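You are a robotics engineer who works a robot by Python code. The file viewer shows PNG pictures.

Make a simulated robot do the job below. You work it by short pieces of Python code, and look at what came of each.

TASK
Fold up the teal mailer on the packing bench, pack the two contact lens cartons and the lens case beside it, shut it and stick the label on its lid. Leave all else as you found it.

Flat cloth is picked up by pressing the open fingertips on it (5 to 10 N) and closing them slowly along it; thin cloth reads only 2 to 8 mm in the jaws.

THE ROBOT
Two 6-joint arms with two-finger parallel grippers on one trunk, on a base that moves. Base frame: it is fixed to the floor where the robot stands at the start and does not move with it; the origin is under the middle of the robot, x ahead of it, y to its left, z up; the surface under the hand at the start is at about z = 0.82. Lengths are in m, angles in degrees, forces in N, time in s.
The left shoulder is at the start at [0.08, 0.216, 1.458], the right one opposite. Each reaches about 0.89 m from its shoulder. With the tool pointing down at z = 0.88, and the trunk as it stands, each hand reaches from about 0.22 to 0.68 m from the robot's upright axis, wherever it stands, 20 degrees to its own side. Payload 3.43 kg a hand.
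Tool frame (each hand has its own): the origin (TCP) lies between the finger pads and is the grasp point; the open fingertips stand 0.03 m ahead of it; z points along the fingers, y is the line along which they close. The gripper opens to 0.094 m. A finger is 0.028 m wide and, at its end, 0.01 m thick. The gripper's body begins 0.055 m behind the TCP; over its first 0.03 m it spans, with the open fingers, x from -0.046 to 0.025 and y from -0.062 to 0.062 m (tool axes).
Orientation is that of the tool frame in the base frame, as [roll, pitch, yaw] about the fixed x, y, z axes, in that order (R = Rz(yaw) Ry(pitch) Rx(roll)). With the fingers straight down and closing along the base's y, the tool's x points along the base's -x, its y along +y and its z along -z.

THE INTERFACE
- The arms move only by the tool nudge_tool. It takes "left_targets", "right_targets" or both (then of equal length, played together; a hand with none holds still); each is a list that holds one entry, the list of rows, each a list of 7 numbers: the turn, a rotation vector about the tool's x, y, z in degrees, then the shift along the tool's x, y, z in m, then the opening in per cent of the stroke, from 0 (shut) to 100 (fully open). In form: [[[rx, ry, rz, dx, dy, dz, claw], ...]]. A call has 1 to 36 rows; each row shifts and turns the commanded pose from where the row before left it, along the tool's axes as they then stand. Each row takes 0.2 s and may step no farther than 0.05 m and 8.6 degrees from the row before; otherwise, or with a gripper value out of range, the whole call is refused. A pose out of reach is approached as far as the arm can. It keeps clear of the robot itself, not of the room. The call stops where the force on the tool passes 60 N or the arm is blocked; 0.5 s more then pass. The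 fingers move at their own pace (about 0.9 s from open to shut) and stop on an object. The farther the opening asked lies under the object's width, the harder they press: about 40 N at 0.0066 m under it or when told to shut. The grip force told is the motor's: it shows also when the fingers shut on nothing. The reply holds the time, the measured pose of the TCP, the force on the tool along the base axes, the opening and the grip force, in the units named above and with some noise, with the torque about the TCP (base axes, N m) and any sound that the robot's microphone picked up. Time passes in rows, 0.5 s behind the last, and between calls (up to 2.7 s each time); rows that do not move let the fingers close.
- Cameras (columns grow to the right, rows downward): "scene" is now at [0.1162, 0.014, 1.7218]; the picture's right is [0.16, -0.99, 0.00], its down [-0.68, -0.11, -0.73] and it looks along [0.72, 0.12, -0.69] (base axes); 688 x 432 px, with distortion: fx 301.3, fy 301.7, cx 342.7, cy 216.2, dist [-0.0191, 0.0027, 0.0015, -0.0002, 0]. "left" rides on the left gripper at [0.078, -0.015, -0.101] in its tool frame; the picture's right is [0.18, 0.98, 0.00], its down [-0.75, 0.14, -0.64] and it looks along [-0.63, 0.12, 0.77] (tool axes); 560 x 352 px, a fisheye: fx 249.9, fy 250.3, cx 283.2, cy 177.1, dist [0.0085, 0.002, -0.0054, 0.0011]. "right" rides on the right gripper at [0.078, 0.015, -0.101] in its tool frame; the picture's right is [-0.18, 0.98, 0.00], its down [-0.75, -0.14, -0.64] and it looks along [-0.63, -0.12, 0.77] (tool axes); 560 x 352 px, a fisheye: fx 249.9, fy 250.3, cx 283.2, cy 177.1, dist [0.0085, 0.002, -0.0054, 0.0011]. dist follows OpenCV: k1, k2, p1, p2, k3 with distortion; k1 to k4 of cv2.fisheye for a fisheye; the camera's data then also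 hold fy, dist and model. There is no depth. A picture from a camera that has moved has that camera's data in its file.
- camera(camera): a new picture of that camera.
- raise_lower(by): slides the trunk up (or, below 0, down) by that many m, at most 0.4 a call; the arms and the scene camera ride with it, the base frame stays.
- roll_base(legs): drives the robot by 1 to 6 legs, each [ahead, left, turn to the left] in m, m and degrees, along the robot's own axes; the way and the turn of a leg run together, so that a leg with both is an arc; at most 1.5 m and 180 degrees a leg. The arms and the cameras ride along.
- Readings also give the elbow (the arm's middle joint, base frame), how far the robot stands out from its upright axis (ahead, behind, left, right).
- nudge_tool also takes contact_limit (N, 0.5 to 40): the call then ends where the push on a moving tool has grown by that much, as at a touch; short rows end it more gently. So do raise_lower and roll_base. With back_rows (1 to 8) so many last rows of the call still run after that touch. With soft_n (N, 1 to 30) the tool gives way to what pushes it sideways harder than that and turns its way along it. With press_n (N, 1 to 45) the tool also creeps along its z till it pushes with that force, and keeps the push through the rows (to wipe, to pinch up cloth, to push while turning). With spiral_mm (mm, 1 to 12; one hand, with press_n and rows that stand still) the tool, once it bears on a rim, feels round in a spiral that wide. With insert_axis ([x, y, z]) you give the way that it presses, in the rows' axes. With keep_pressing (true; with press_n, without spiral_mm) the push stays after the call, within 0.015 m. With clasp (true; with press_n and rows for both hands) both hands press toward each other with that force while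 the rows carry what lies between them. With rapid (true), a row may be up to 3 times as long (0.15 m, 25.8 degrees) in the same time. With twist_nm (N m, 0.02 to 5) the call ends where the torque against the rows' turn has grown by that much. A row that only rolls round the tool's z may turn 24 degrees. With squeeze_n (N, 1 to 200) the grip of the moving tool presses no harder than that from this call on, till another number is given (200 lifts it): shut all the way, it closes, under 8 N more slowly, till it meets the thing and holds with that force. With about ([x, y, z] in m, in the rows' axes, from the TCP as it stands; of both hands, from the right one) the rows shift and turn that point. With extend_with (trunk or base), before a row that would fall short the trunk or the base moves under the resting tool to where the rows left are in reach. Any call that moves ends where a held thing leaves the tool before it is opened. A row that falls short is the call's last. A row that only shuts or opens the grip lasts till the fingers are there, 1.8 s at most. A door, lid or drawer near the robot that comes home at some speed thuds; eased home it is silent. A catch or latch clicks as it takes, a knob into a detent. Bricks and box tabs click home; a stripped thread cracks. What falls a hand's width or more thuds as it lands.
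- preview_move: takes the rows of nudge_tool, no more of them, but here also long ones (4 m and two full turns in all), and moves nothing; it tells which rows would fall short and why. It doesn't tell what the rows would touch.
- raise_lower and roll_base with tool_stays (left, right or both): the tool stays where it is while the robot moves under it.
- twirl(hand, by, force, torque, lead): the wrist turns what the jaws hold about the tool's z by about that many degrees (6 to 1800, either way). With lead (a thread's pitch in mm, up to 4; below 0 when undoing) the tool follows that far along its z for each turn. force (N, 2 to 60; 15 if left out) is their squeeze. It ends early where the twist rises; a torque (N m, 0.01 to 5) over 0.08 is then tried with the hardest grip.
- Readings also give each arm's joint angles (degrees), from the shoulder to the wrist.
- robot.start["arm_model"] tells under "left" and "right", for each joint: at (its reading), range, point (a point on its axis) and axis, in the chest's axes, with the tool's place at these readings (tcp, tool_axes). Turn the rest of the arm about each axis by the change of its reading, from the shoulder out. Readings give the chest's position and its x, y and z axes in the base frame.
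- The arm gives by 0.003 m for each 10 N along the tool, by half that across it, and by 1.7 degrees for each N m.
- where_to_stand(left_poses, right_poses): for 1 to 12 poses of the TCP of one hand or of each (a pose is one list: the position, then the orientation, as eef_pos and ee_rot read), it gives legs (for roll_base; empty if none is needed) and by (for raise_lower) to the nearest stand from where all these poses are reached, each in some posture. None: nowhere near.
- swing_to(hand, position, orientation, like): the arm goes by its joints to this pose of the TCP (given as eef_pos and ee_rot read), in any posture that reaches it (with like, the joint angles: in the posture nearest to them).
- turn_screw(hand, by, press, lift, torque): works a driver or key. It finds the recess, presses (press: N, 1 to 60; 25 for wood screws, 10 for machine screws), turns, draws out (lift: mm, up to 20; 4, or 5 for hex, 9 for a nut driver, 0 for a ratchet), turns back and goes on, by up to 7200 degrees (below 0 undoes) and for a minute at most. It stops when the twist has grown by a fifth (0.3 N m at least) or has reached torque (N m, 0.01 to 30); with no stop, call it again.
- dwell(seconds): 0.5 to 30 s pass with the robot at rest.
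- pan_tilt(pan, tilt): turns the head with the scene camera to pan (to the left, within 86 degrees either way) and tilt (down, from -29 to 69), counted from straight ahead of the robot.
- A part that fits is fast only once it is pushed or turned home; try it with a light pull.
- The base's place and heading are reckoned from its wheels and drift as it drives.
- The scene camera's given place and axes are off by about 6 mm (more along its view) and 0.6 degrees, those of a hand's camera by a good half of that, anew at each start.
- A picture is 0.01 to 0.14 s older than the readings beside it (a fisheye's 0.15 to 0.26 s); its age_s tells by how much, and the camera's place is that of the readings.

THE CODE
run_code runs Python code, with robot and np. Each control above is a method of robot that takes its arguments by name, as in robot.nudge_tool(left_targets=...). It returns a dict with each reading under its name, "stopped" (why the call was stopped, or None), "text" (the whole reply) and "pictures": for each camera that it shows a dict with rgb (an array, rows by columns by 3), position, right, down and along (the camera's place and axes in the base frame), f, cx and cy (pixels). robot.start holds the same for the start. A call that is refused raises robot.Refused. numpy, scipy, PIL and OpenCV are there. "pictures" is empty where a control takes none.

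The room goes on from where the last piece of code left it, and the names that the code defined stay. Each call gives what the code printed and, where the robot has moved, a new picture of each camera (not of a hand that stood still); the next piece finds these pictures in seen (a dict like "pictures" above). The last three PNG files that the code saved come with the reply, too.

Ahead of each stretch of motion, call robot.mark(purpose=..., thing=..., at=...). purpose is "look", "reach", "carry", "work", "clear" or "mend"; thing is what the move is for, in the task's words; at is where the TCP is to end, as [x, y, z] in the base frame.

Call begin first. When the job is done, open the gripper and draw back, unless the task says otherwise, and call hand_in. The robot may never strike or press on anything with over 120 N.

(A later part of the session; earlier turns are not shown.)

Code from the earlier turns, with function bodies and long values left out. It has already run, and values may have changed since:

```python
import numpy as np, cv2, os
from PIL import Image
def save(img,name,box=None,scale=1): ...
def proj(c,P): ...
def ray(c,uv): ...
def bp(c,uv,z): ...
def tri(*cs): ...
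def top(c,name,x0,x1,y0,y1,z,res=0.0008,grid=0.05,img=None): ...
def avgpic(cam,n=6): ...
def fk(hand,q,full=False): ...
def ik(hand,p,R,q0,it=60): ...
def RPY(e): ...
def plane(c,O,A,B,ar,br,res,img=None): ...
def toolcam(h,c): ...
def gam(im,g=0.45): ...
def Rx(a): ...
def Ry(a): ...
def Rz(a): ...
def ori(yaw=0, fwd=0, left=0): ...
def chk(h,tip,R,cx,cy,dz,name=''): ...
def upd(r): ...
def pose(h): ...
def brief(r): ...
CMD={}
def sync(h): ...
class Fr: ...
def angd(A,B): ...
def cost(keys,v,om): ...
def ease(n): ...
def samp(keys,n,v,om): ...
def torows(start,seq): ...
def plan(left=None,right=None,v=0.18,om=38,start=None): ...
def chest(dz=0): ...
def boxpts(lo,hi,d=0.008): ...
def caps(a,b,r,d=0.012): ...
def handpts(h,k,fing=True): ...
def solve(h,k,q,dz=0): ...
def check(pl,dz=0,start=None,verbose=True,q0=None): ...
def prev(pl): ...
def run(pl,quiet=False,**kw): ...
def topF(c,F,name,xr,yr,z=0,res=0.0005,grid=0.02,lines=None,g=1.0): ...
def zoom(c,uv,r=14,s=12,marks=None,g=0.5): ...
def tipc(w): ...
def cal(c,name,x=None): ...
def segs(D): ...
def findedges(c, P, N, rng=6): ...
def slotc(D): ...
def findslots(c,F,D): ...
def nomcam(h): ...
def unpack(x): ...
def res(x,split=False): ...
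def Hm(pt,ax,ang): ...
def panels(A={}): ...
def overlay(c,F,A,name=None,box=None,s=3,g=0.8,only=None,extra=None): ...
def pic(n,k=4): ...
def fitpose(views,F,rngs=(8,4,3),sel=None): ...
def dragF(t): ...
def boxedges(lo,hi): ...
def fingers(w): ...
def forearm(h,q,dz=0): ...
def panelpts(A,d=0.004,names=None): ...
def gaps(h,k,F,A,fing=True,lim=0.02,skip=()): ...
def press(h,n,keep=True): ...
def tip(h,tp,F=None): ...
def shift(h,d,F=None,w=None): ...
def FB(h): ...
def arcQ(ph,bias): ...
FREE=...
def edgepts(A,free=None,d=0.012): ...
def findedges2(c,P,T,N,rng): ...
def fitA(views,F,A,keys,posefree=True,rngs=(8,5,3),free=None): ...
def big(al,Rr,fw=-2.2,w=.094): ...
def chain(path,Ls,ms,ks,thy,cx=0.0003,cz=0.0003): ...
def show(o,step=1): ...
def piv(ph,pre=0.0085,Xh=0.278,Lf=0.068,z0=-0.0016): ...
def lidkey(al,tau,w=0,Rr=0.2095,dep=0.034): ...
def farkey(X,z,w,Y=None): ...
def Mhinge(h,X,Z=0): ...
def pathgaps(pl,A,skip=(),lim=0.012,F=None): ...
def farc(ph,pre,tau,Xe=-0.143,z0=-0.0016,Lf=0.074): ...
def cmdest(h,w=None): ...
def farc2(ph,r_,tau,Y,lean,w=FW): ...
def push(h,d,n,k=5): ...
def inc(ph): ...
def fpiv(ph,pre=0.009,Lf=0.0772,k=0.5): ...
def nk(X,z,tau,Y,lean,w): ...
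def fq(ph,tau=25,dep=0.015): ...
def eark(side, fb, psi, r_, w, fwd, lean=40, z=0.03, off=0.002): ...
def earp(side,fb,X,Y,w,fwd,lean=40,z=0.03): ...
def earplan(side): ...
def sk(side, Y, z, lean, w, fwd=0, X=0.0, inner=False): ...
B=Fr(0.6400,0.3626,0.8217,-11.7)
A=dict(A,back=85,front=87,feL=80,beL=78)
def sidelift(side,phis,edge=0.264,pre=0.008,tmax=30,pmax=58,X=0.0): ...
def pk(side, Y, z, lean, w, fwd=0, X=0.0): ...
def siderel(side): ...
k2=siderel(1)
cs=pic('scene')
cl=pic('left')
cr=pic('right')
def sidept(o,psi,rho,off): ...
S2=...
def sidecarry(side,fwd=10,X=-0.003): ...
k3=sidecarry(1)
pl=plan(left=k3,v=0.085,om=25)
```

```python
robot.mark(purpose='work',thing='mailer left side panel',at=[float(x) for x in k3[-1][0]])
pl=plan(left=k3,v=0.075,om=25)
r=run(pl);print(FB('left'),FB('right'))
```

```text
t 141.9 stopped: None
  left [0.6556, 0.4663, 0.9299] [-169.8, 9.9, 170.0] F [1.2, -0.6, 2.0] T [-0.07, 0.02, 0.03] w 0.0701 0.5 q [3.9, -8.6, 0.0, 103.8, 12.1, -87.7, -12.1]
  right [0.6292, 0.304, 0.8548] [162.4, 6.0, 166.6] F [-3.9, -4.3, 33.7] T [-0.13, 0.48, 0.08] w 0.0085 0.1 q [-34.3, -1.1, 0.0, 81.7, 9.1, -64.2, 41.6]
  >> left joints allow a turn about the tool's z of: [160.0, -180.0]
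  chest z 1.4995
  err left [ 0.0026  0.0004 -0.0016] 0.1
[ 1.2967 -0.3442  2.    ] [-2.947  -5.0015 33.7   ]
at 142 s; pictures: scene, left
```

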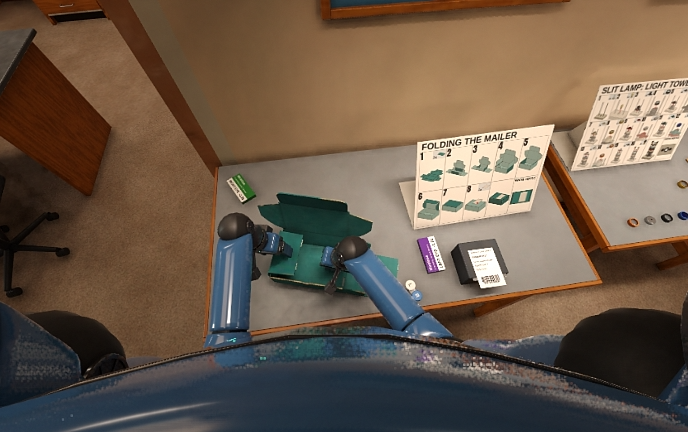

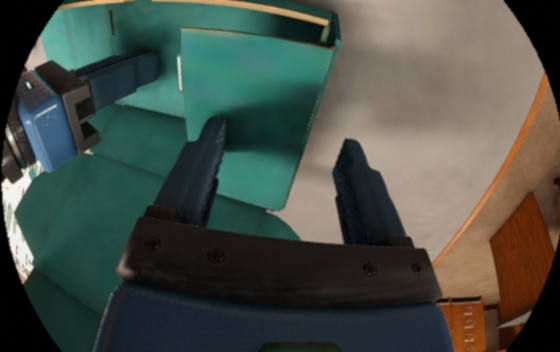

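```python
cs=pic('scene');cl=pic('left');cr=pic('right')
A.update(oL=85,sL=48,iL=48,feL=90,beL=90)
overlay(cs,B,A,'s.png',box=(200,180,400,310),s=5)
overlay(cl,B,A,'l.png',s=2)
overlay(cr,B,A,'r.png',s=2)
```

```text
at 142 s; pictures: s.png, l.png, r.png
```

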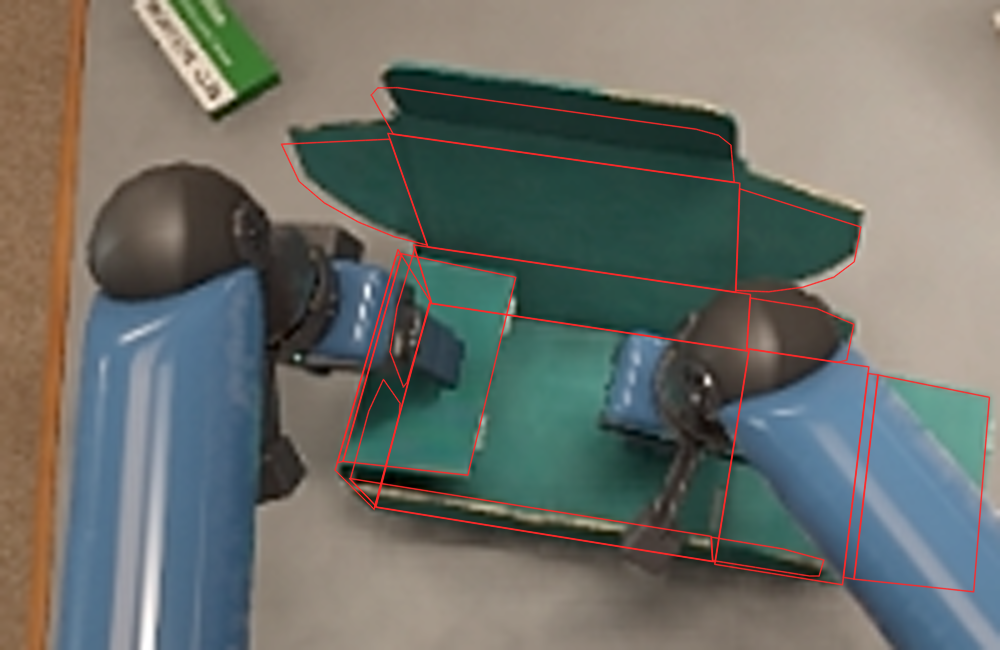

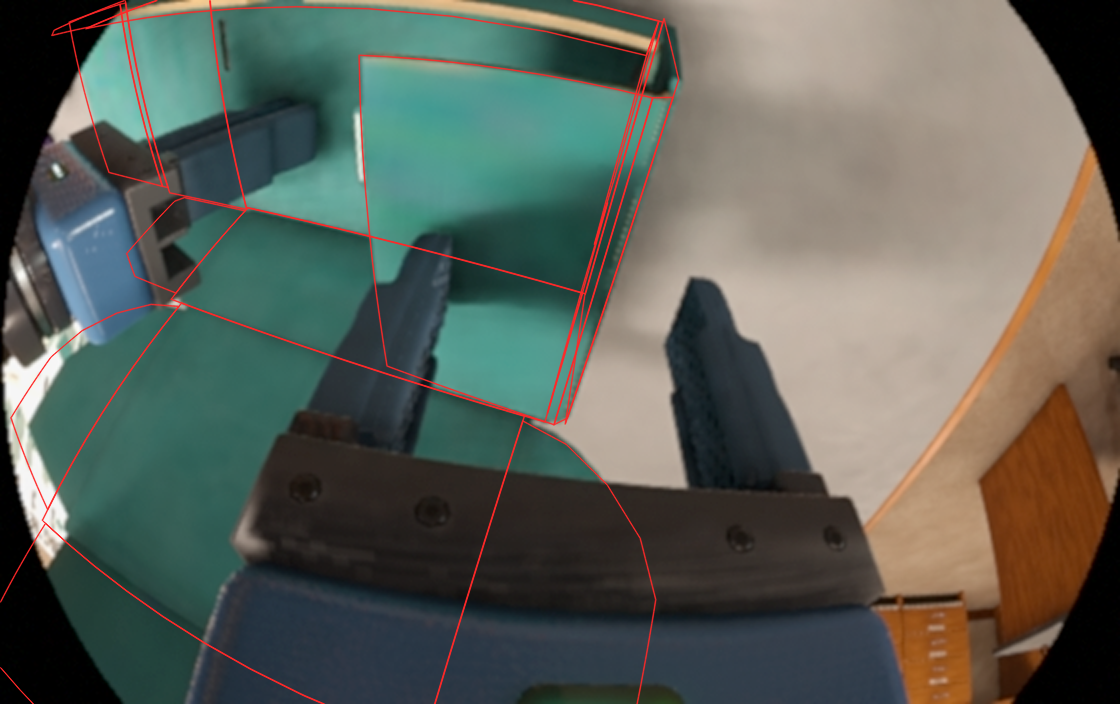

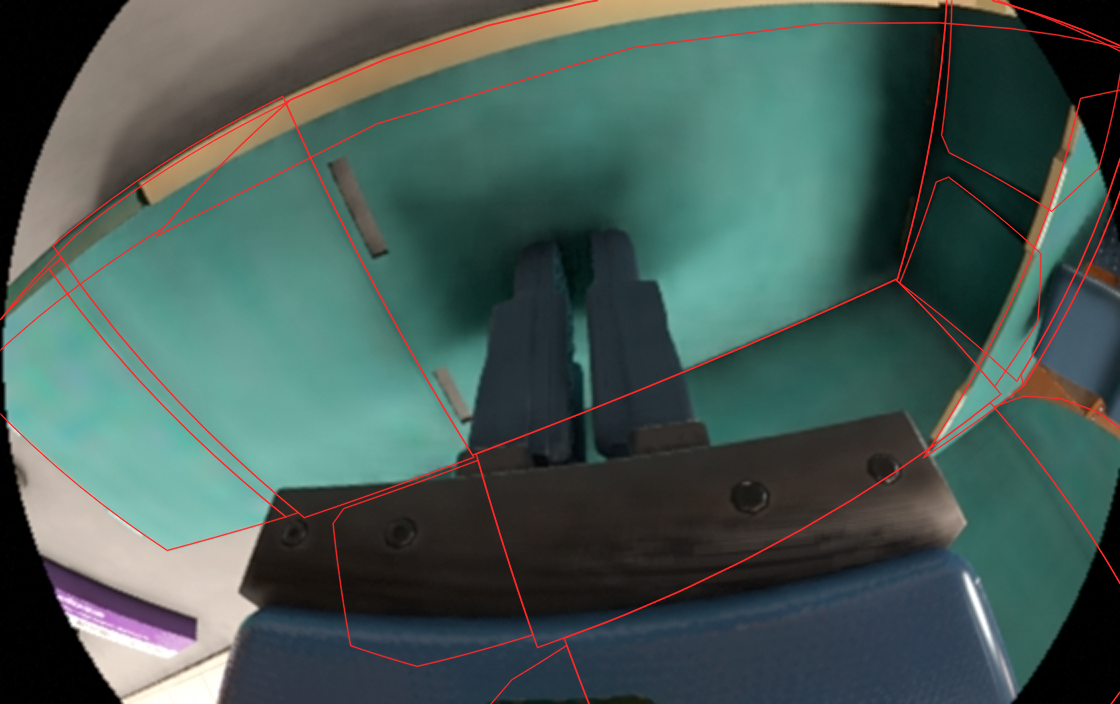

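```python
A.update(back=82,front=84)
_,A1=fitA([cs,cl,cr],B,A,['back','lid','front','oL','iL'],posefree=False,free={k:v for k,v in FREE.items() if k in('tuck','dL','dR','front','iL')})
overlay(cs,B,A1,'s.png',box=(200,180,400,310),s=5)
def pin(side,Yi,z,Yo,lean,fwd,X=-0.003):
    # inner finger's pad corner at (Yi,z); outer pad corner at Yo
    w=(Yo-Yi)/np.cos(np.radians(lean))
    return B.key([X,side*Yi,z],ori(0,fwd,-lean*side),w,(0,-side*w/2,.03))
def sidedown(side):
    return [pin(side,.0635,.072,.124,9,8),pin(side,.066,.056,.115,8,6),pin(side,.071,.042,.1115,7,4),pin(side,.079,.031,.110,5,2),pin(side,.089,.024,.109,2,1),pin(side,.0975,.021,.1085,0,0)]
k4=sidedown(1)
for k in k4: print(round(k[2],4),B.inv(k[0]),gaps('left',k,B,A1,fing=False,lim=0.03))
pl=plan(left=k4,v=0.035,om=25);q=check(pl);prev(pl)
```

```text
n [26, 9, 4] rms 0.68 Fr(0.6400,0.3626,0.8217,-11.70) {'back': 82.7, 'lid': 1.0, 'front': 83.4, 'oL': 85.0, 'iL': 48.0}
0.0613 [-0.0072  0.0984  0.0966] {}
0.0495 [-0.0061  0.0947  0.0821] {}
0.0408 [-0.0051  0.0949  0.0692] {}
0.0311 [-0.004   0.0971  0.0595] {}
0.02 [-0.0035  0.1     0.0536] {'sL': 0.026, 'iL': 0.026}
0.011 [-0.003  0.103  0.051] {'oL': 0.028, 'sL': 0.024, 'iL': 0.024}
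rows 10 hand gap (np.float64(0.077), 8) body z {'left': (np.float64(0.108), 8)} unreach [] dq {'left': 3} q end {'left': array([ -4.,  -3.,   0.,  88.,   0., -86.,  -6.])}
every row is in reach
at 142 s; pictures: scene, s.png
```

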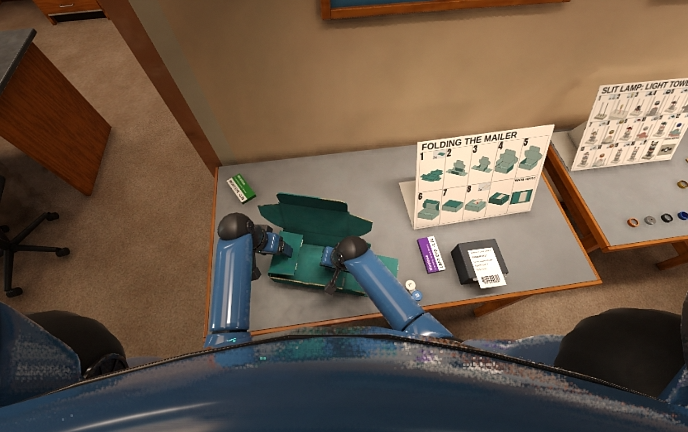

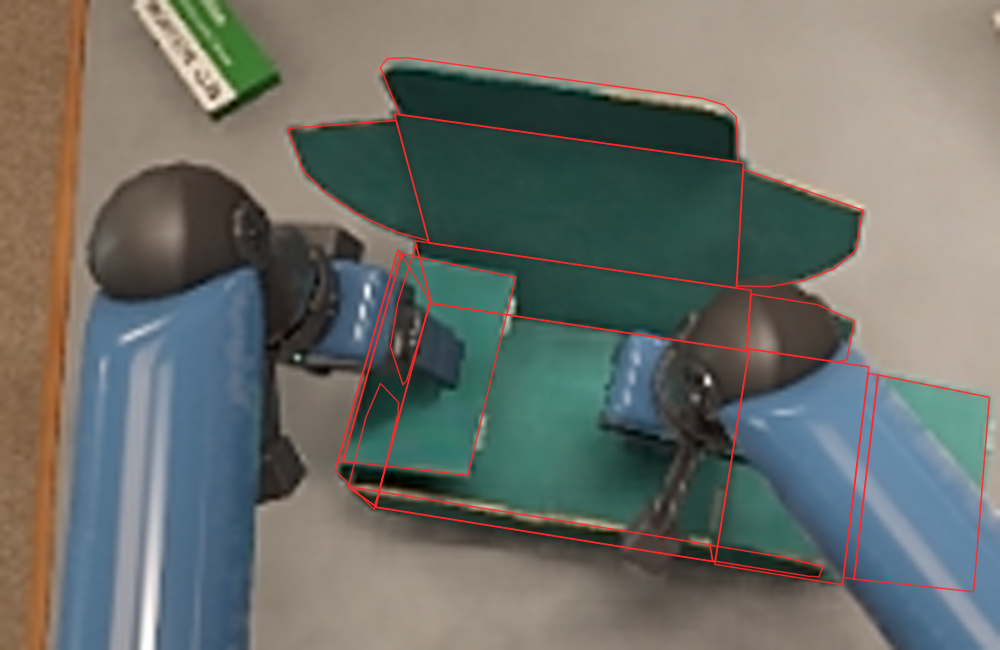

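```python
A.update(back=82.7,lid=1.5,front=83.5)
robot.mark(purpose='work',thing='mailer left side panel',at=[float(x) for x in k4[-1][0]])
pl=plan(left=k4,v=0.035,om=25)
r=run(pl);print(FB('left'),FB('right'));print(r['text'])
```

```text
t 144.2 stopped: None
  left [0.6597, 0.4649, 0.8749] [-179.7, 0.0, 168.2] F [-0.7, 1.9, 11.1] T [-0.28, -0.02, 0.03] w 0.0147 14.2 q [-3.6, -2.2, 0.0, 88.4, 0.3, -86.5, -5.8]
  right [0.6291, 0.3042, 0.8549] [162.5, 6.2, 166.6] F [-2.5, -6.0, 32.6] T [-0.12, 0.39, 0.05] w 0.0086 0.1 q [-34.2, -1.1, 0.0, 81.5, 9.0, -64.1, 41.5]
  >> left joints allow a turn about the tool's z of: [160.0, -170.0]
  chest z 1.5006
  err left [0.0018 0.0008 0.0022] 0.32
[-1.0708  1.7186 11.1   ] [-1.2313 -6.3823 32.6   ]
time: 144.2
left_eef_pos: [0.6597, 0.4649, 0.8749]
left_ee_rot: [-179.7, 0.0, 168.2]
left_wrist_force: [-0.7, 1.9, 11.1]
left_ft_torque: [-0.28, -0.02, 0.03]
left_width: 0.0147
left_finger_force: 14.2
left_joint angles: [-3.6, -2.2, 0.0, 88.4, 0.3, -86.5, -5.8]
left_elbow: [0.352, 0.4989, 1.135]
right_eef_pos: [0.6291, 0.3042, 0.8549]
right_ee_rot: [162.5, 6.2, 166.6]
right_wrist_force: [-2.5, -6.0, 32.6]
right_still pressing with: 32
right_ft_torque: [-0.12, 0.39, 0.05]
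right_width: 0.0086
right_finger_force: 0.1
right_joint angles: [-34.2, -1.1, 0.0, 81.5, 9.0, -64.1, 41.5]
right_elbow: [0.3365, 0.0891, 1.136]
left joints allow a turn about the tool's z of: [160.0, -170.0]
trunk travel left (down, up): [-0.83, 0.01]
robot x, y, heading: [0.2401, 0.2886, -2.4]
stands out: [0.461, 0.405, 0.362, 0.351]
chest position: [0.2343, 0.289, 1.5006]
chest axes: [[0.9991, -0.0417, 0.0038], [0.0417, 0.9991, 0.0002], [-0.0038, 0.0, 1.0]]
head pan, tilt: [0.0, 62.1]
at 144 s; pictures: scene, left
```

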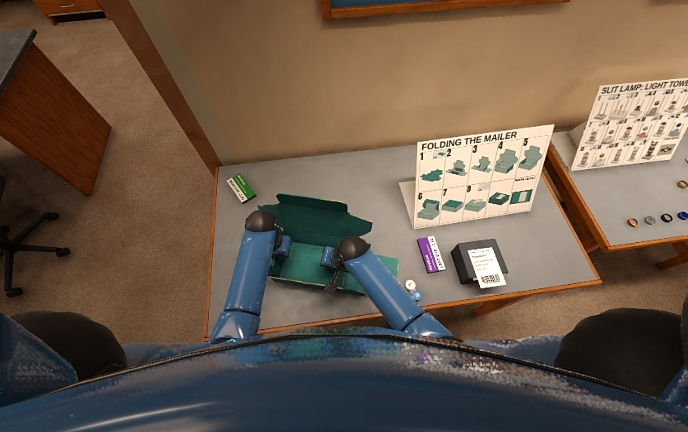

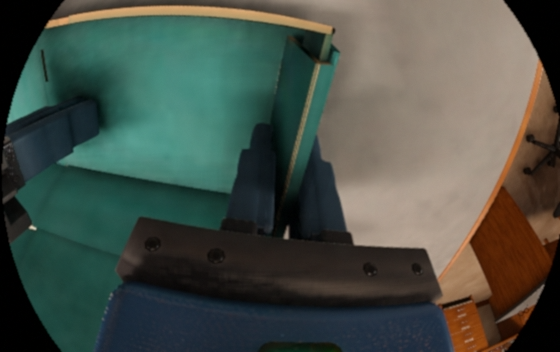

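```python
cs=pic('scene');cl=pic('left');cr=pic('right')
A.update(oL=90,sL=90,iL=86)
save(gam(cl['rgb'],0.7),'l0.png',(180,0,420,260),4)
save(gam(cr['rgb'],0.6),'r0.png',(380,0,560,240),4)
overlay(cl,B,A,'l.png',box=(180,0,420,260),s=4,only=('oL','sL','iL','front','floor'))
r=upd(robot.camera(camera='left'));print(r.get('left_width'),r.get('left_wrist_force'))
```

```text
None None
at 145 s; pictures: l0.png, r0.png, l.png
```

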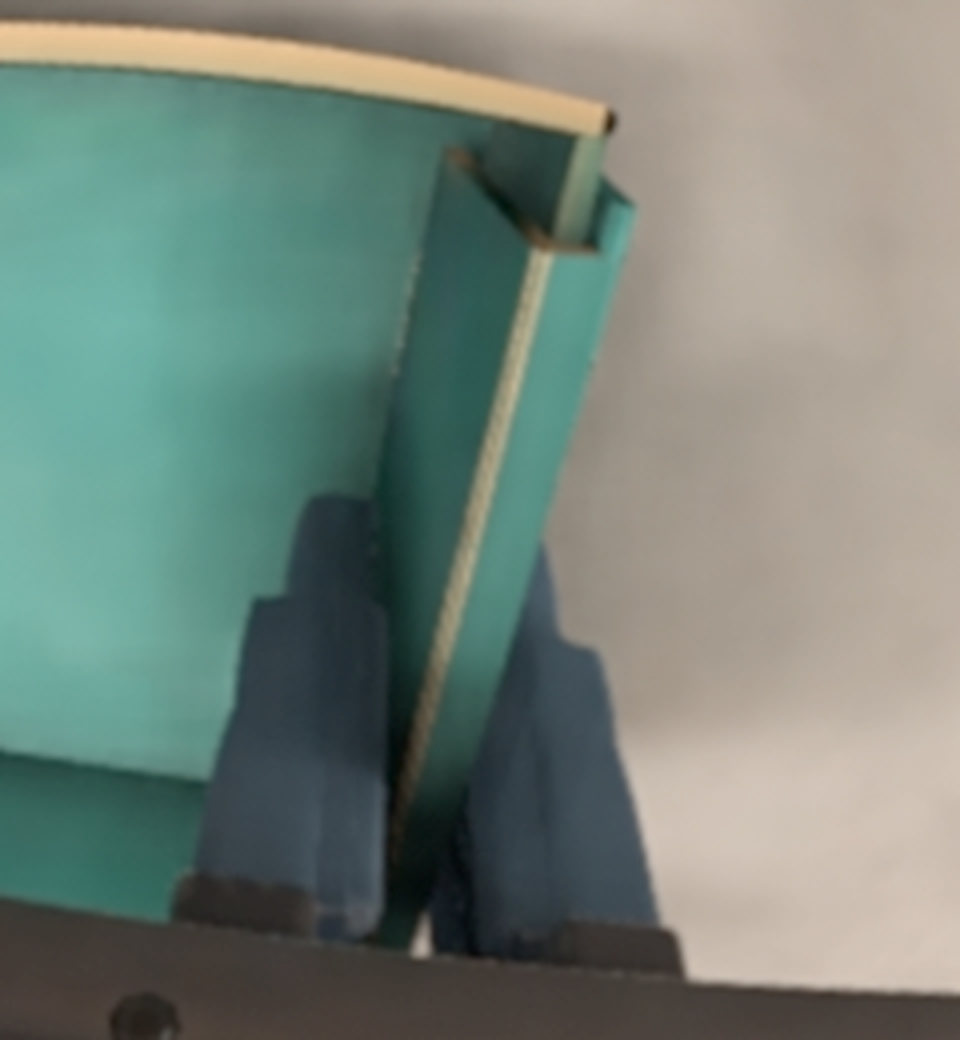

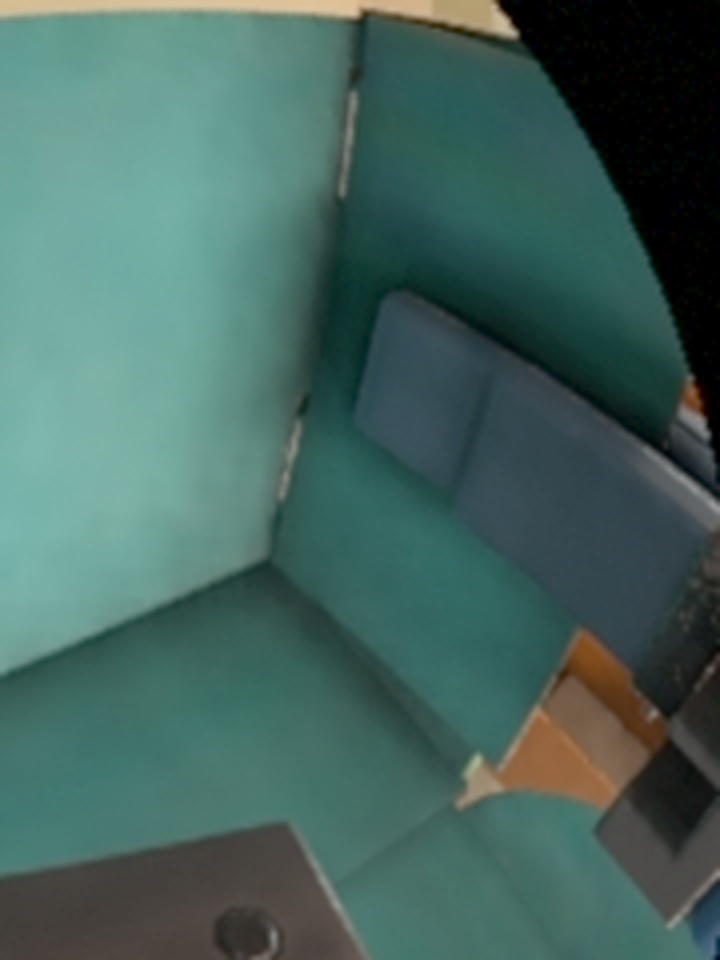

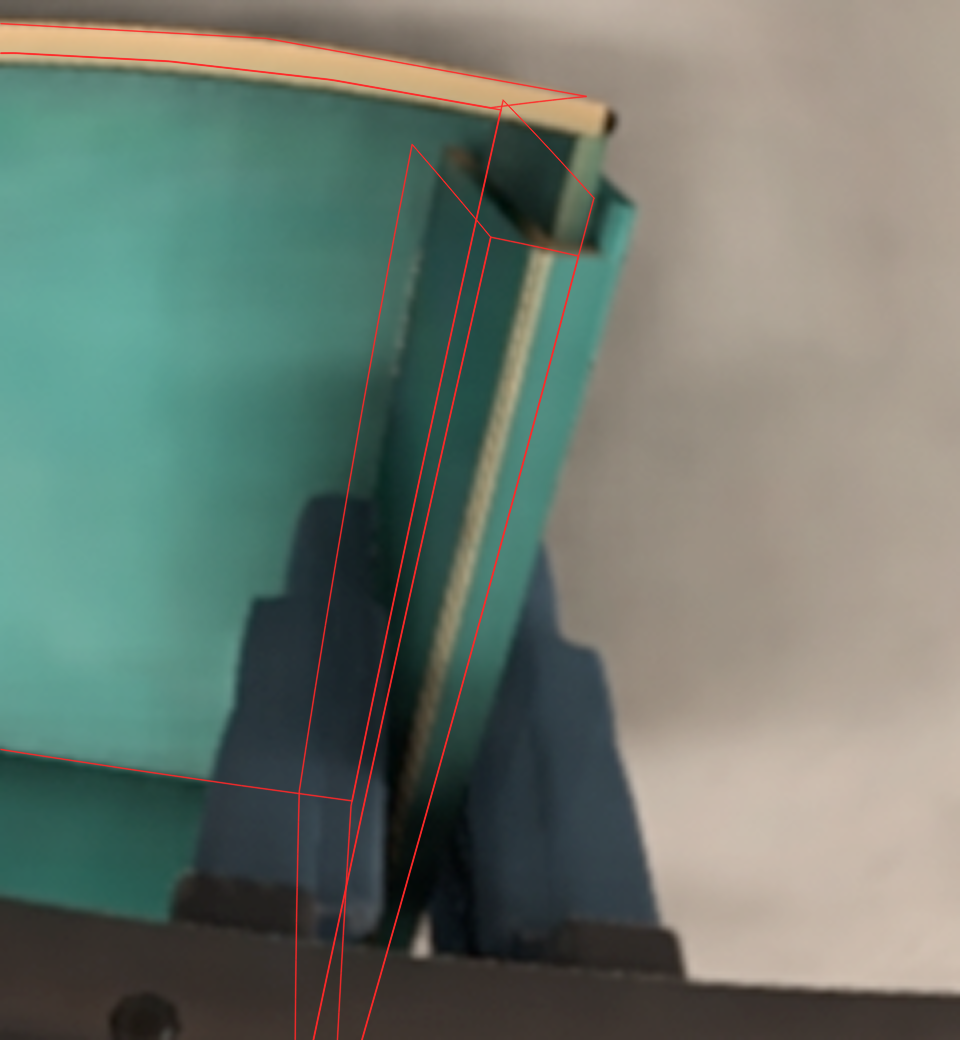

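```python
k=shift('left',[0,0.0005,0.001],w=0.004)
r=run({'left':[k,k,k]});print(FB('left'),FB('right'))
```

```text
t 145.9 stopped: None
  left [0.6591, 0.4663, 0.8741] [179.7, -0.2, 168.3] F [-0.4, 4.6, 7.7] T [0.01, 0.06, 0.05] w 0.0124 39.7 q [-3.7, -2.3, 0.0, 88.4, -0.3, -86.4, -5.6]
  right [0.6292, 0.3042, 0.8548] [162.4, 6.2, 166.6] F [-3.5, -5.3, 33.1] T [-0.15, 0.44, 0.06] w 0.0086 0.1 q [-34.3, -1.1, 0.0, 81.6, 9.0, -64.1, 41.6]
  >> left joints allow a turn about the tool's z of: [160.0, -170.0]
  chest z 1.4992
  err left [0.001  0.0017 0.0004] 0.36
[-1.3245  4.4233  7.7   ] [-2.3525 -5.8996 33.1   ]
at 146 s; pictures: scene
```

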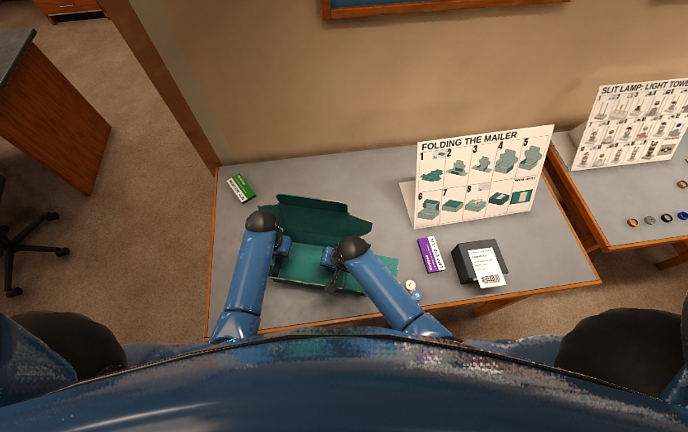

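```python
cr0=cr;cl0=cl
cs=pic('scene');cl=pic('left',6);cr=pic('right',6)
a=np.hstack([cv2.resize(gam(c['rgb'],0.6)[0:160,420:540],None,fx=6,fy=6,interpolation=cv2.INTER_CUBIC) for c in(cr0,cr)])
Image.fromarray(a).save('r0.png')
a=np.hstack([cv2.resize(gam(c['rgb'],0.6)[0:160,240:360],None,fx=6,fy=6,interpolation=cv2.INTER_CUBIC) for c in(cl0,cl)])
Image.fromarray(a).save('l0.png')
print(r['text'])
```

```text
time: 145.9
left_eef_pos: [0.6591, 0.4663, 0.8741]
left_ee_rot: [179.7, -0.2, 168.3]
left_wrist_force: [-0.4, 4.6, 7.7]
left_mean force: [-0.01, 3.67, 8.42]
left_ft_torque: [0.01, 0.06, 0.05]
left_width: 0.0124
left_finger_force: 39.7
left_joint angles: [-3.7, -2.3, 0.0, 88.4, -0.3, -86.4, -5.6]
left_elbow: [0.352, 0.4989, 1.135]
right_eef_pos: [0.6292, 0.3042, 0.8548]
right_ee_rot: [162.4, 6.2, 166.6]
right_wrist_force: [-3.5, -5.3, 33.1]
right_mean force: [-3.06, -5.21, 32.26]
right_still pressing with: 32
right_ft_torque: [-0.15, 0.44, 0.06]
right_width: 0.0086
right_finger_force: 0.1
right_joint angles: [-34.3, -1.1, 0.0, 81.6, 9.0, -64.1, 41.6]
right_elbow: [0.3365, 0.0891, 1.136]
left joints allow a turn about the tool's z of: [160.0, -170.0]
trunk travel left (down, up): [-0.83, 0.01]
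robot x, y, heading: [0.2401, 0.2885, -2.4]
stands out: [0.461, 0.405, 0.362, 0.351]
chest position: [0.2344, 0.288, 1.4992]
chest axes: [[0.9991, -0.0417, 0.0032], [0.0417, 0.9991, 0.0006], [-0.0032, -0.0005, 1.0]]
head pan, tilt: [0.0, 62.1]
at 146 s; pictures: r0.png, l0.png
```

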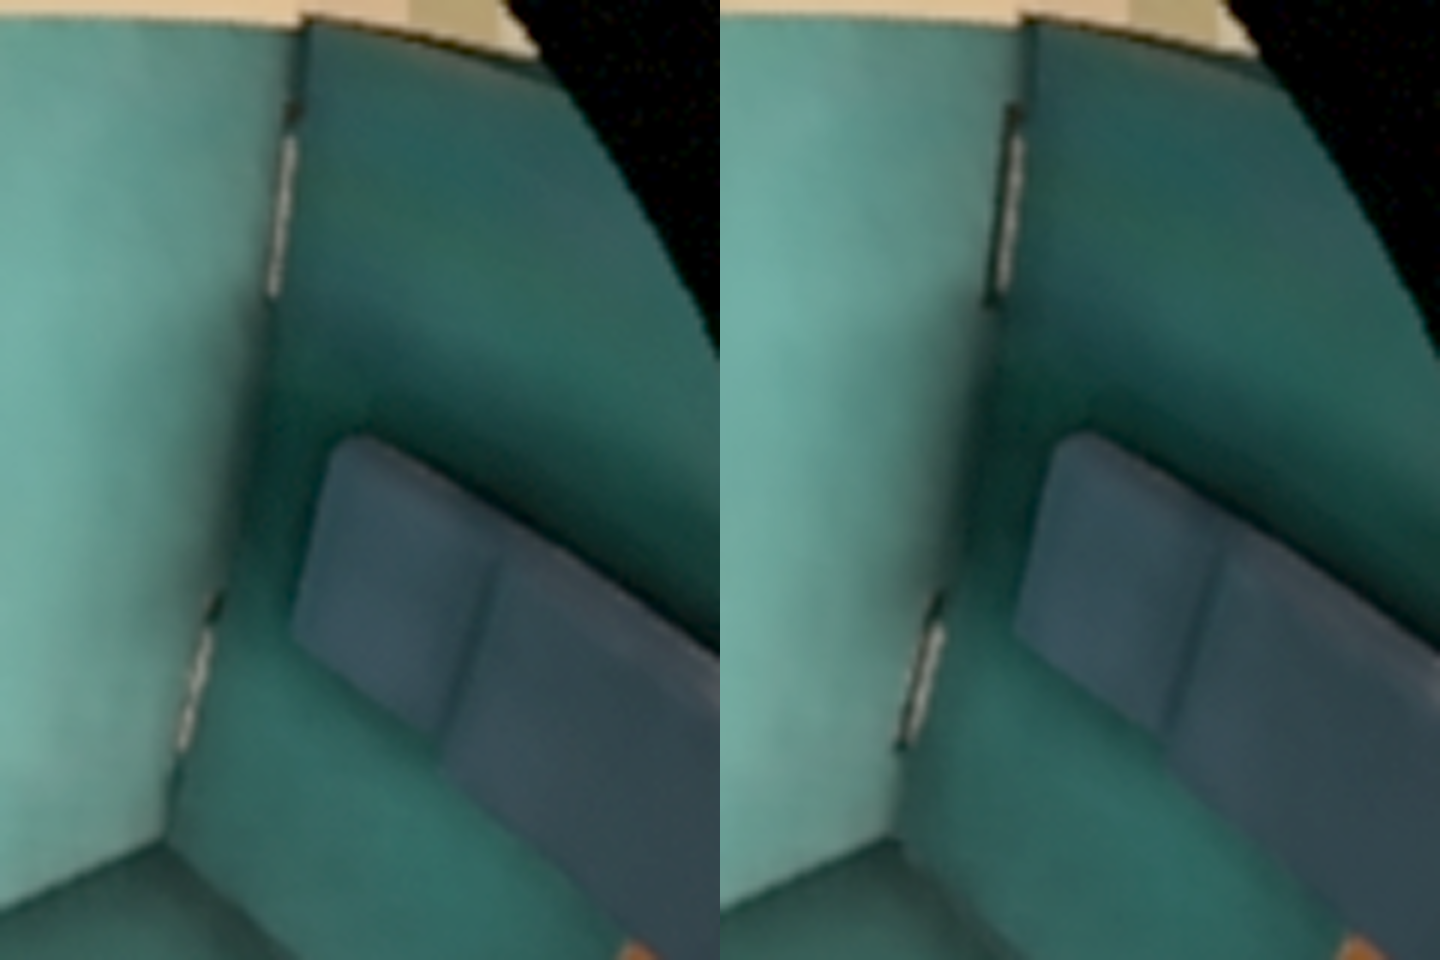

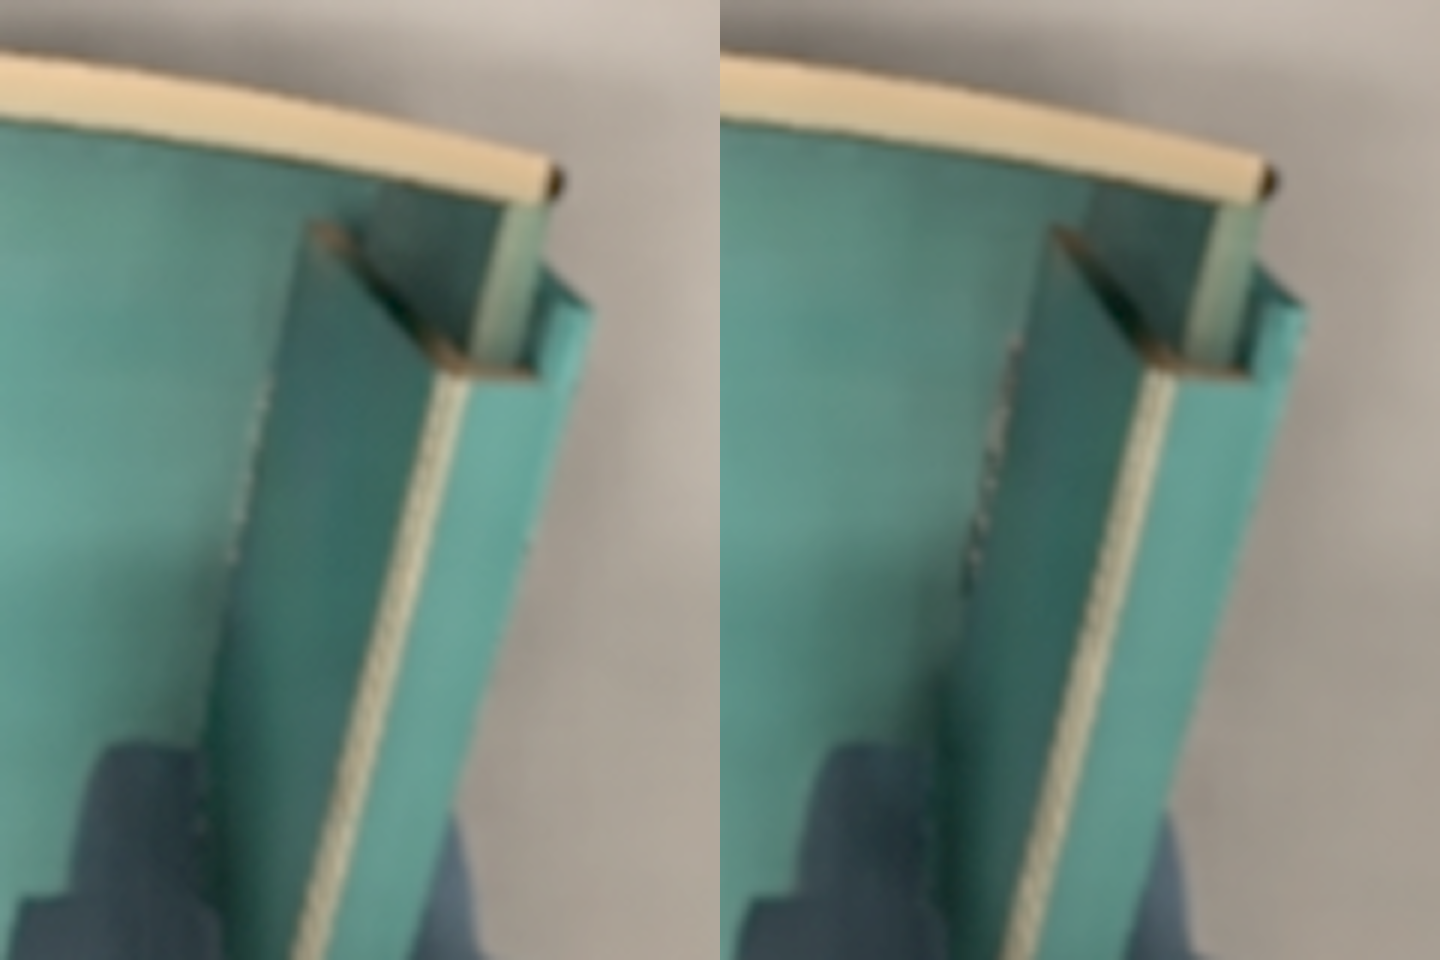

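```python
def bz(c,uv,z): return B.inv(bp(c,uv,B.o[2]+z))
q=lambda x,y:(240+(x-720+.5)/6-.5,(y+.5)/6-.5)
for n,xy,z in[('in bot',(1050,228),.003),('in bot2',(1078,236),.003),('top in',(1143,368),.078),('band out',(1176,375),.078),('strip out',(1252,377),.078),('outer out',(1307,310),.078),('outer in',(1272,312),.078),('ear in',(1215,205),.072),('ear out',(1260,208),.072),('slot',(1008,345),.0015),('slot',(962,592),.0015),('front top',(1262,200),.075),('front top',(1268,163),.075)]:
    print(n,bz(cl,q(*xy),z))
print(B.inv(pose('left')[0]),B.inv(cl['position']))
save(gam(cl['rgb'],0.6),'l0.png',(220,100,380,260),6)
```

```text
in bot [-0.062   0.1023  0.003 ]
in bot2 [-0.0617  0.1051  0.003 ]
top in [-0.066   0.1026  0.078 ]
band out [-0.066   0.1042  0.078 ]
strip out [-0.0667  0.1078  0.078 ]
outer out [-0.0706  0.1096  0.078 ]
outer in [-0.0701  0.1079  0.078 ]
ear in [-0.074   0.1051  0.072 ]
ear out [-0.0744  0.1073  0.072 ]
slot [-0.0494  0.1008  0.0015]
slot [-0.0223  0.1012  0.0015]
front top [-0.0751  0.1067  0.075 ]
front top [-0.077   0.1066  0.075 ]
[-0.0023  0.1054  0.0524] [-0.0812  0.0917  0.1495]
at 146 s; pictures: l0.png
```

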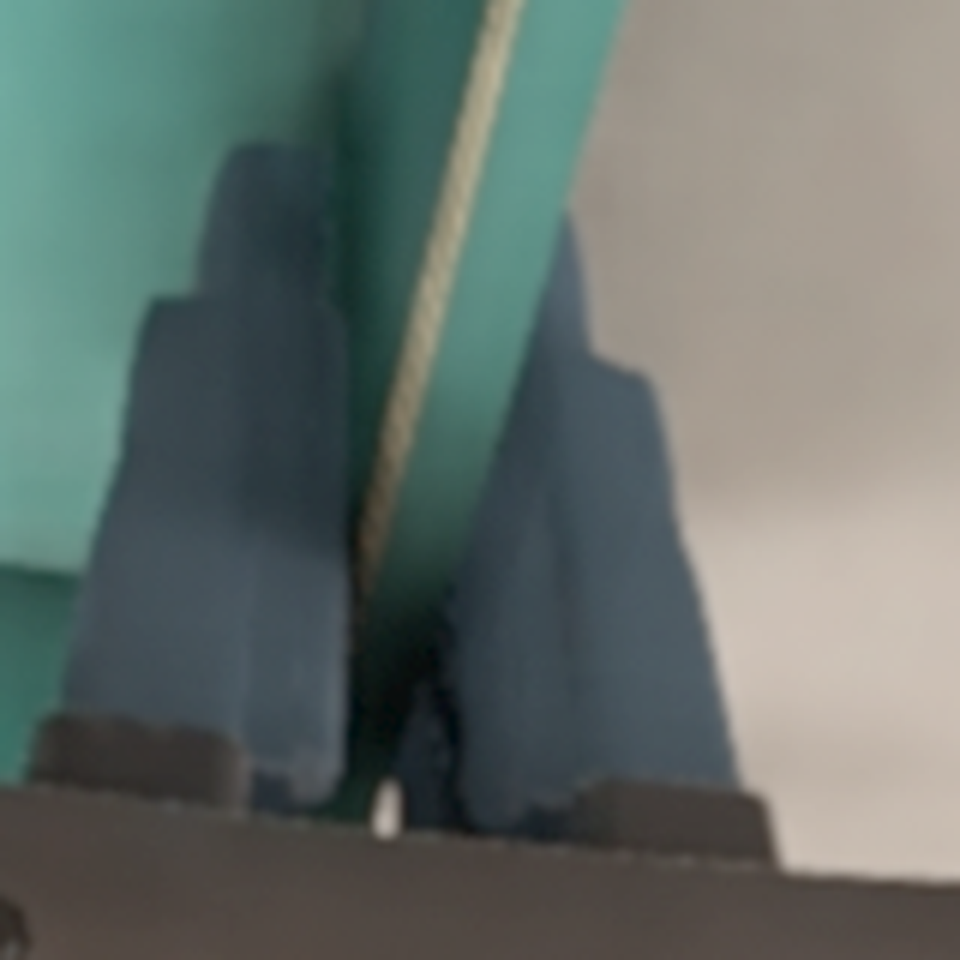

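```python
robot.mark(purpose='clear',thing='mailer left side wall',at=[float(x) for x in CMD['left'][0]])
k=shift('left',[0,0.001,0.001],w=0.026)
r=run({'left':[k,k,k]});print(FB('left'),FB('right'))
```

```text
t 147.6 stopped: None
  left [0.6616, 0.4672, 0.8729] [179.6, 0.0, 168.3] F [-0.4, -1.3, -1.8] T [-0.04, 0.04, -0.04] w 0.0265 0.8 q [-3.7, -2.3, 0.0, 88.3, -0.3, -86.2, -5.7]
  right [0.6292, 0.3041, 0.8548] [162.3, 6.1, 166.6] F [-4.2, -5.5, 33.5] T [-0.11, 0.47, 0.03] w 0.0085 0.1 q [-34.3, -1.1, 0.0, 81.7, 9.1, -64.2, 41.6]
  >> left joints allow a turn about the tool's z of: [160.0, -170.0]
  chest z 1.499
  err left [ 0.0033  0.0017 -0.0018] 0.4
[-0.1281 -1.3541 -1.8   ] [-2.9974 -6.2374 33.5   ]
at 148 s; pictures: scene, left
```

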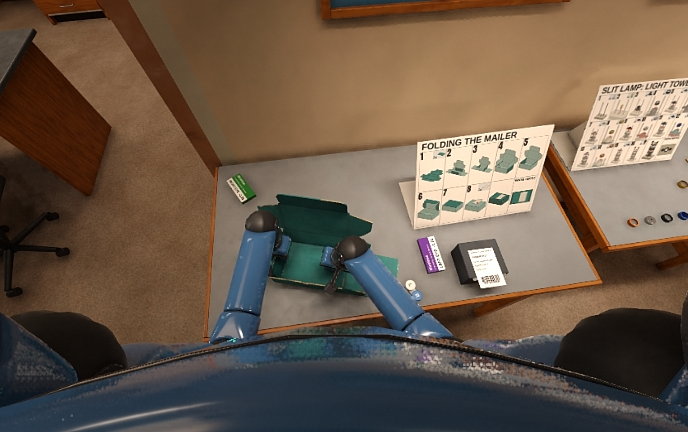

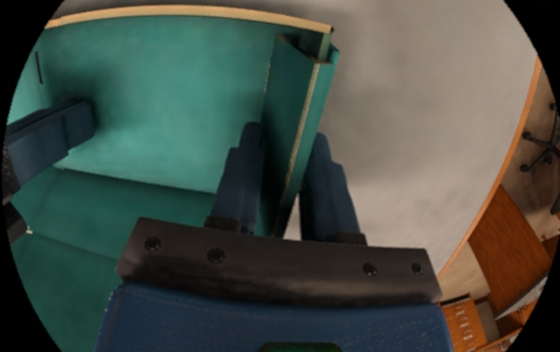

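```python
cr0=cr;cl0=cl
cs=pic('scene');cl=pic('left',6);cr=pic('right',6)
a=np.hstack([cv2.resize(gam(c['rgb'],0.6)[0:160,420:540],None,fx=6,fy=6,interpolation=cv2.INTER_CUBIC) for c in(cr0,cr)])
Image.fromarray(a).save('r0.png')
a=np.hstack([cv2.resize(gam(c['rgb'],0.6)[0:260,220:380],None,fx=4,fy=4,interpolation=cv2.INTER_CUBIC) for c in(cl0,cl)])
Image.fromarray(a).save('l0.png')
```

```text
at 148 s; pictures: r0.png, l0.png
```

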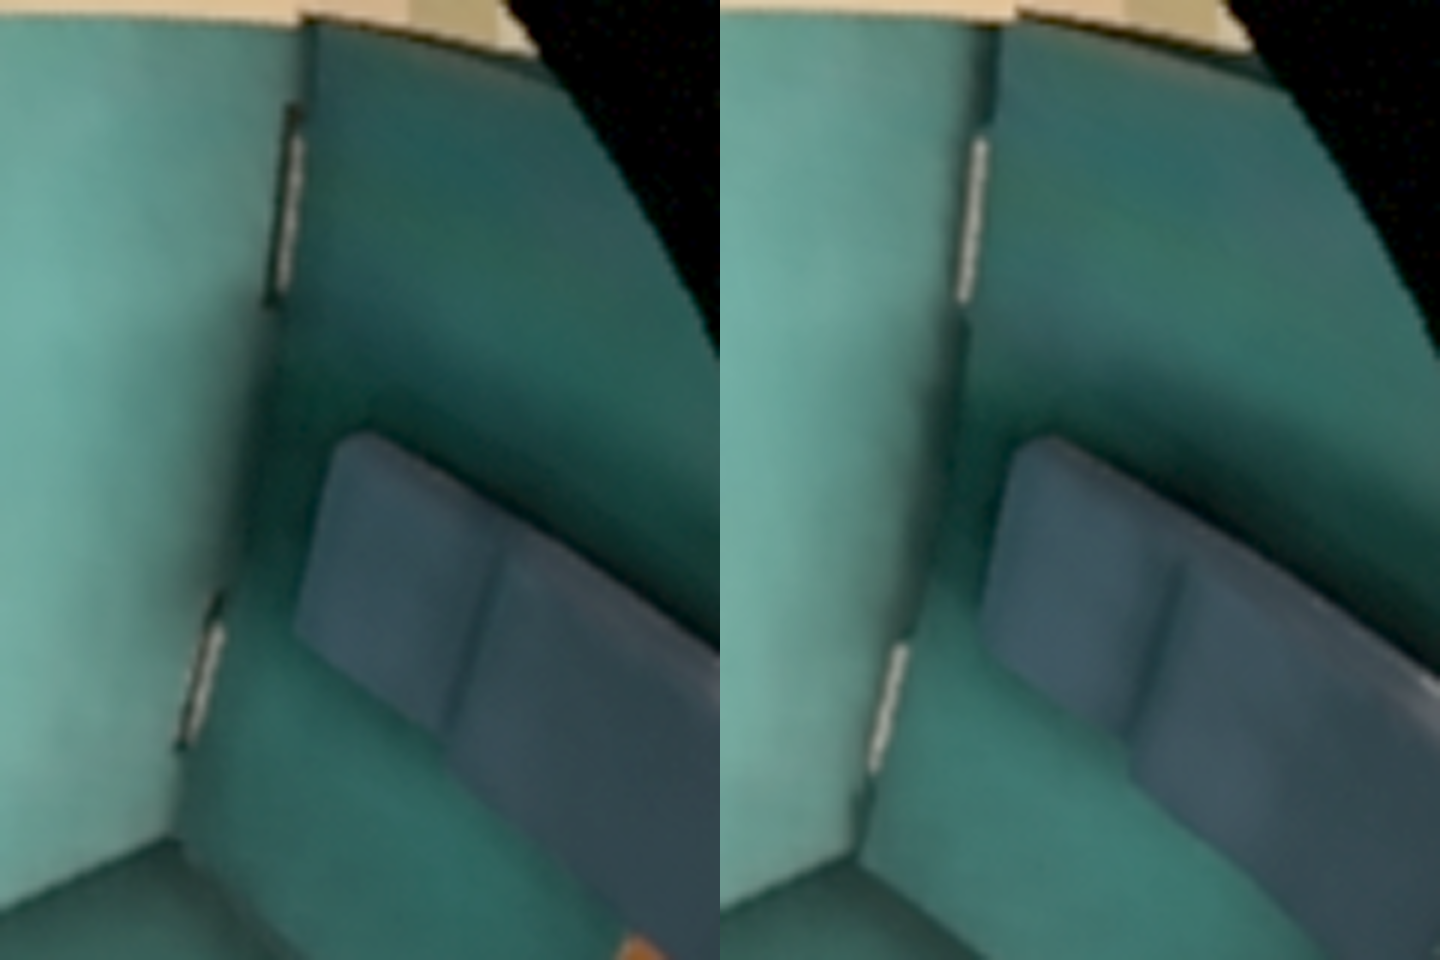

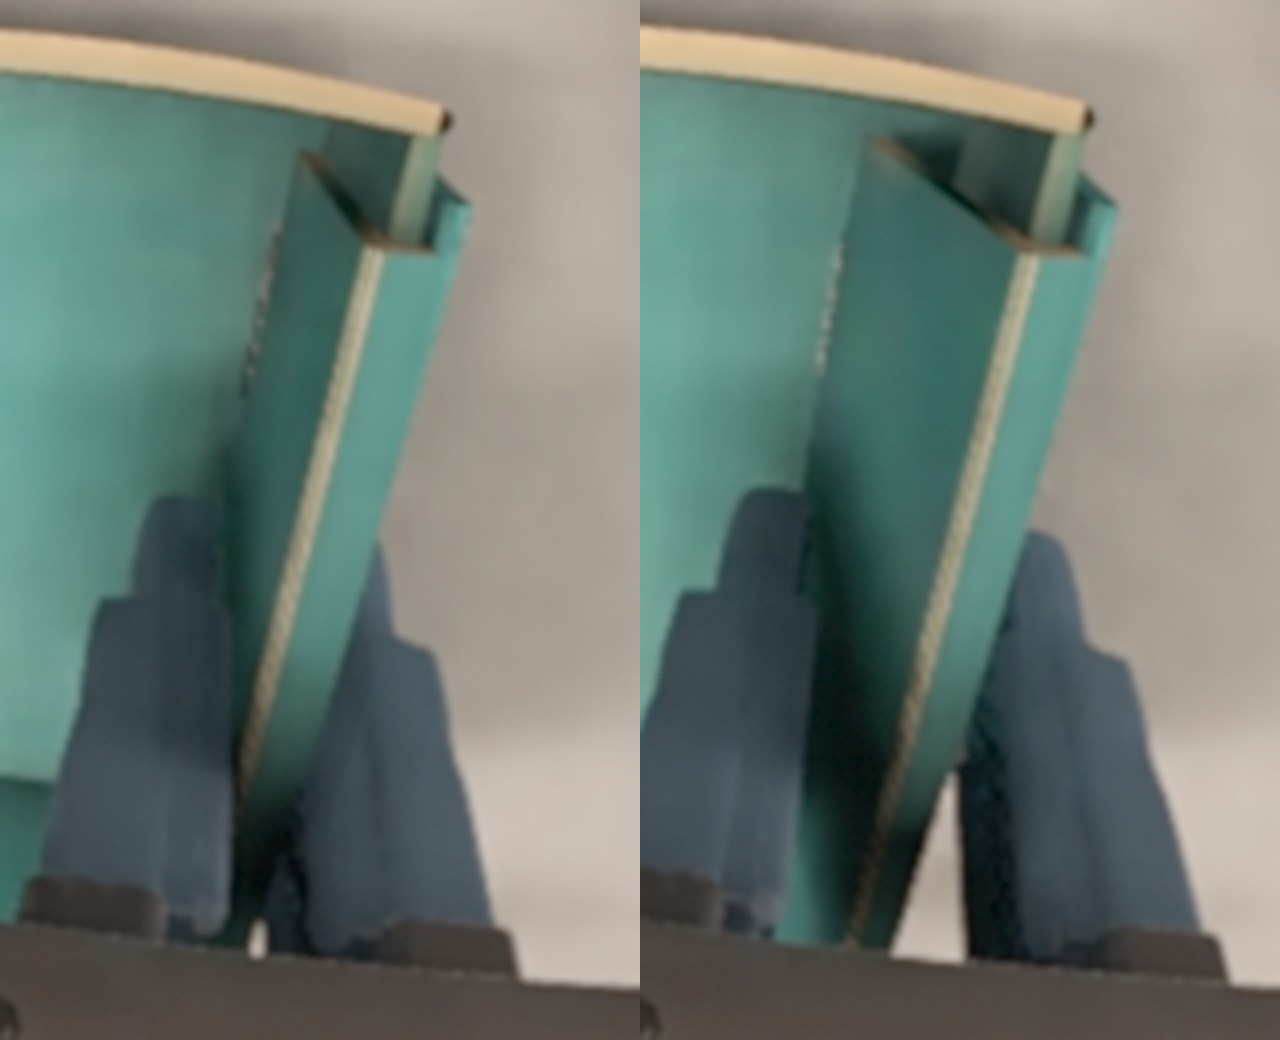

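```python
cl=pic('left',12);cr=pic('right',12)
a=np.hstack([cv2.resize(gam(c['rgb'],0.6)[130:220,440:540],None,fx=7,fy=7,interpolation=cv2.INTER_CUBIC) for c in(cr0,cr)])
Image.fromarray(a).save('r0.png')
a=np.hstack([cv2.resize(gam(c['rgb'],0.6)[15:85,275:345],None,fx=10,fy=10,interpolation=cv2.INTER_CUBIC) for c in(cl0,cl)])
Image.fromarray(a).save('l0.png')
A.update(oL=89,sL=85,iL=86)
overlay(cr,B,A,'r.png',box=(420,0,560,220),s=5,only=('oL','sL','iL','back','floor','beL','front'))
print(B.inv(cr['position']))
```

```text
[-0.0815 -0.0779  0.1185]
at 148 s; pictures: r0.png, l0.png, r.png
```

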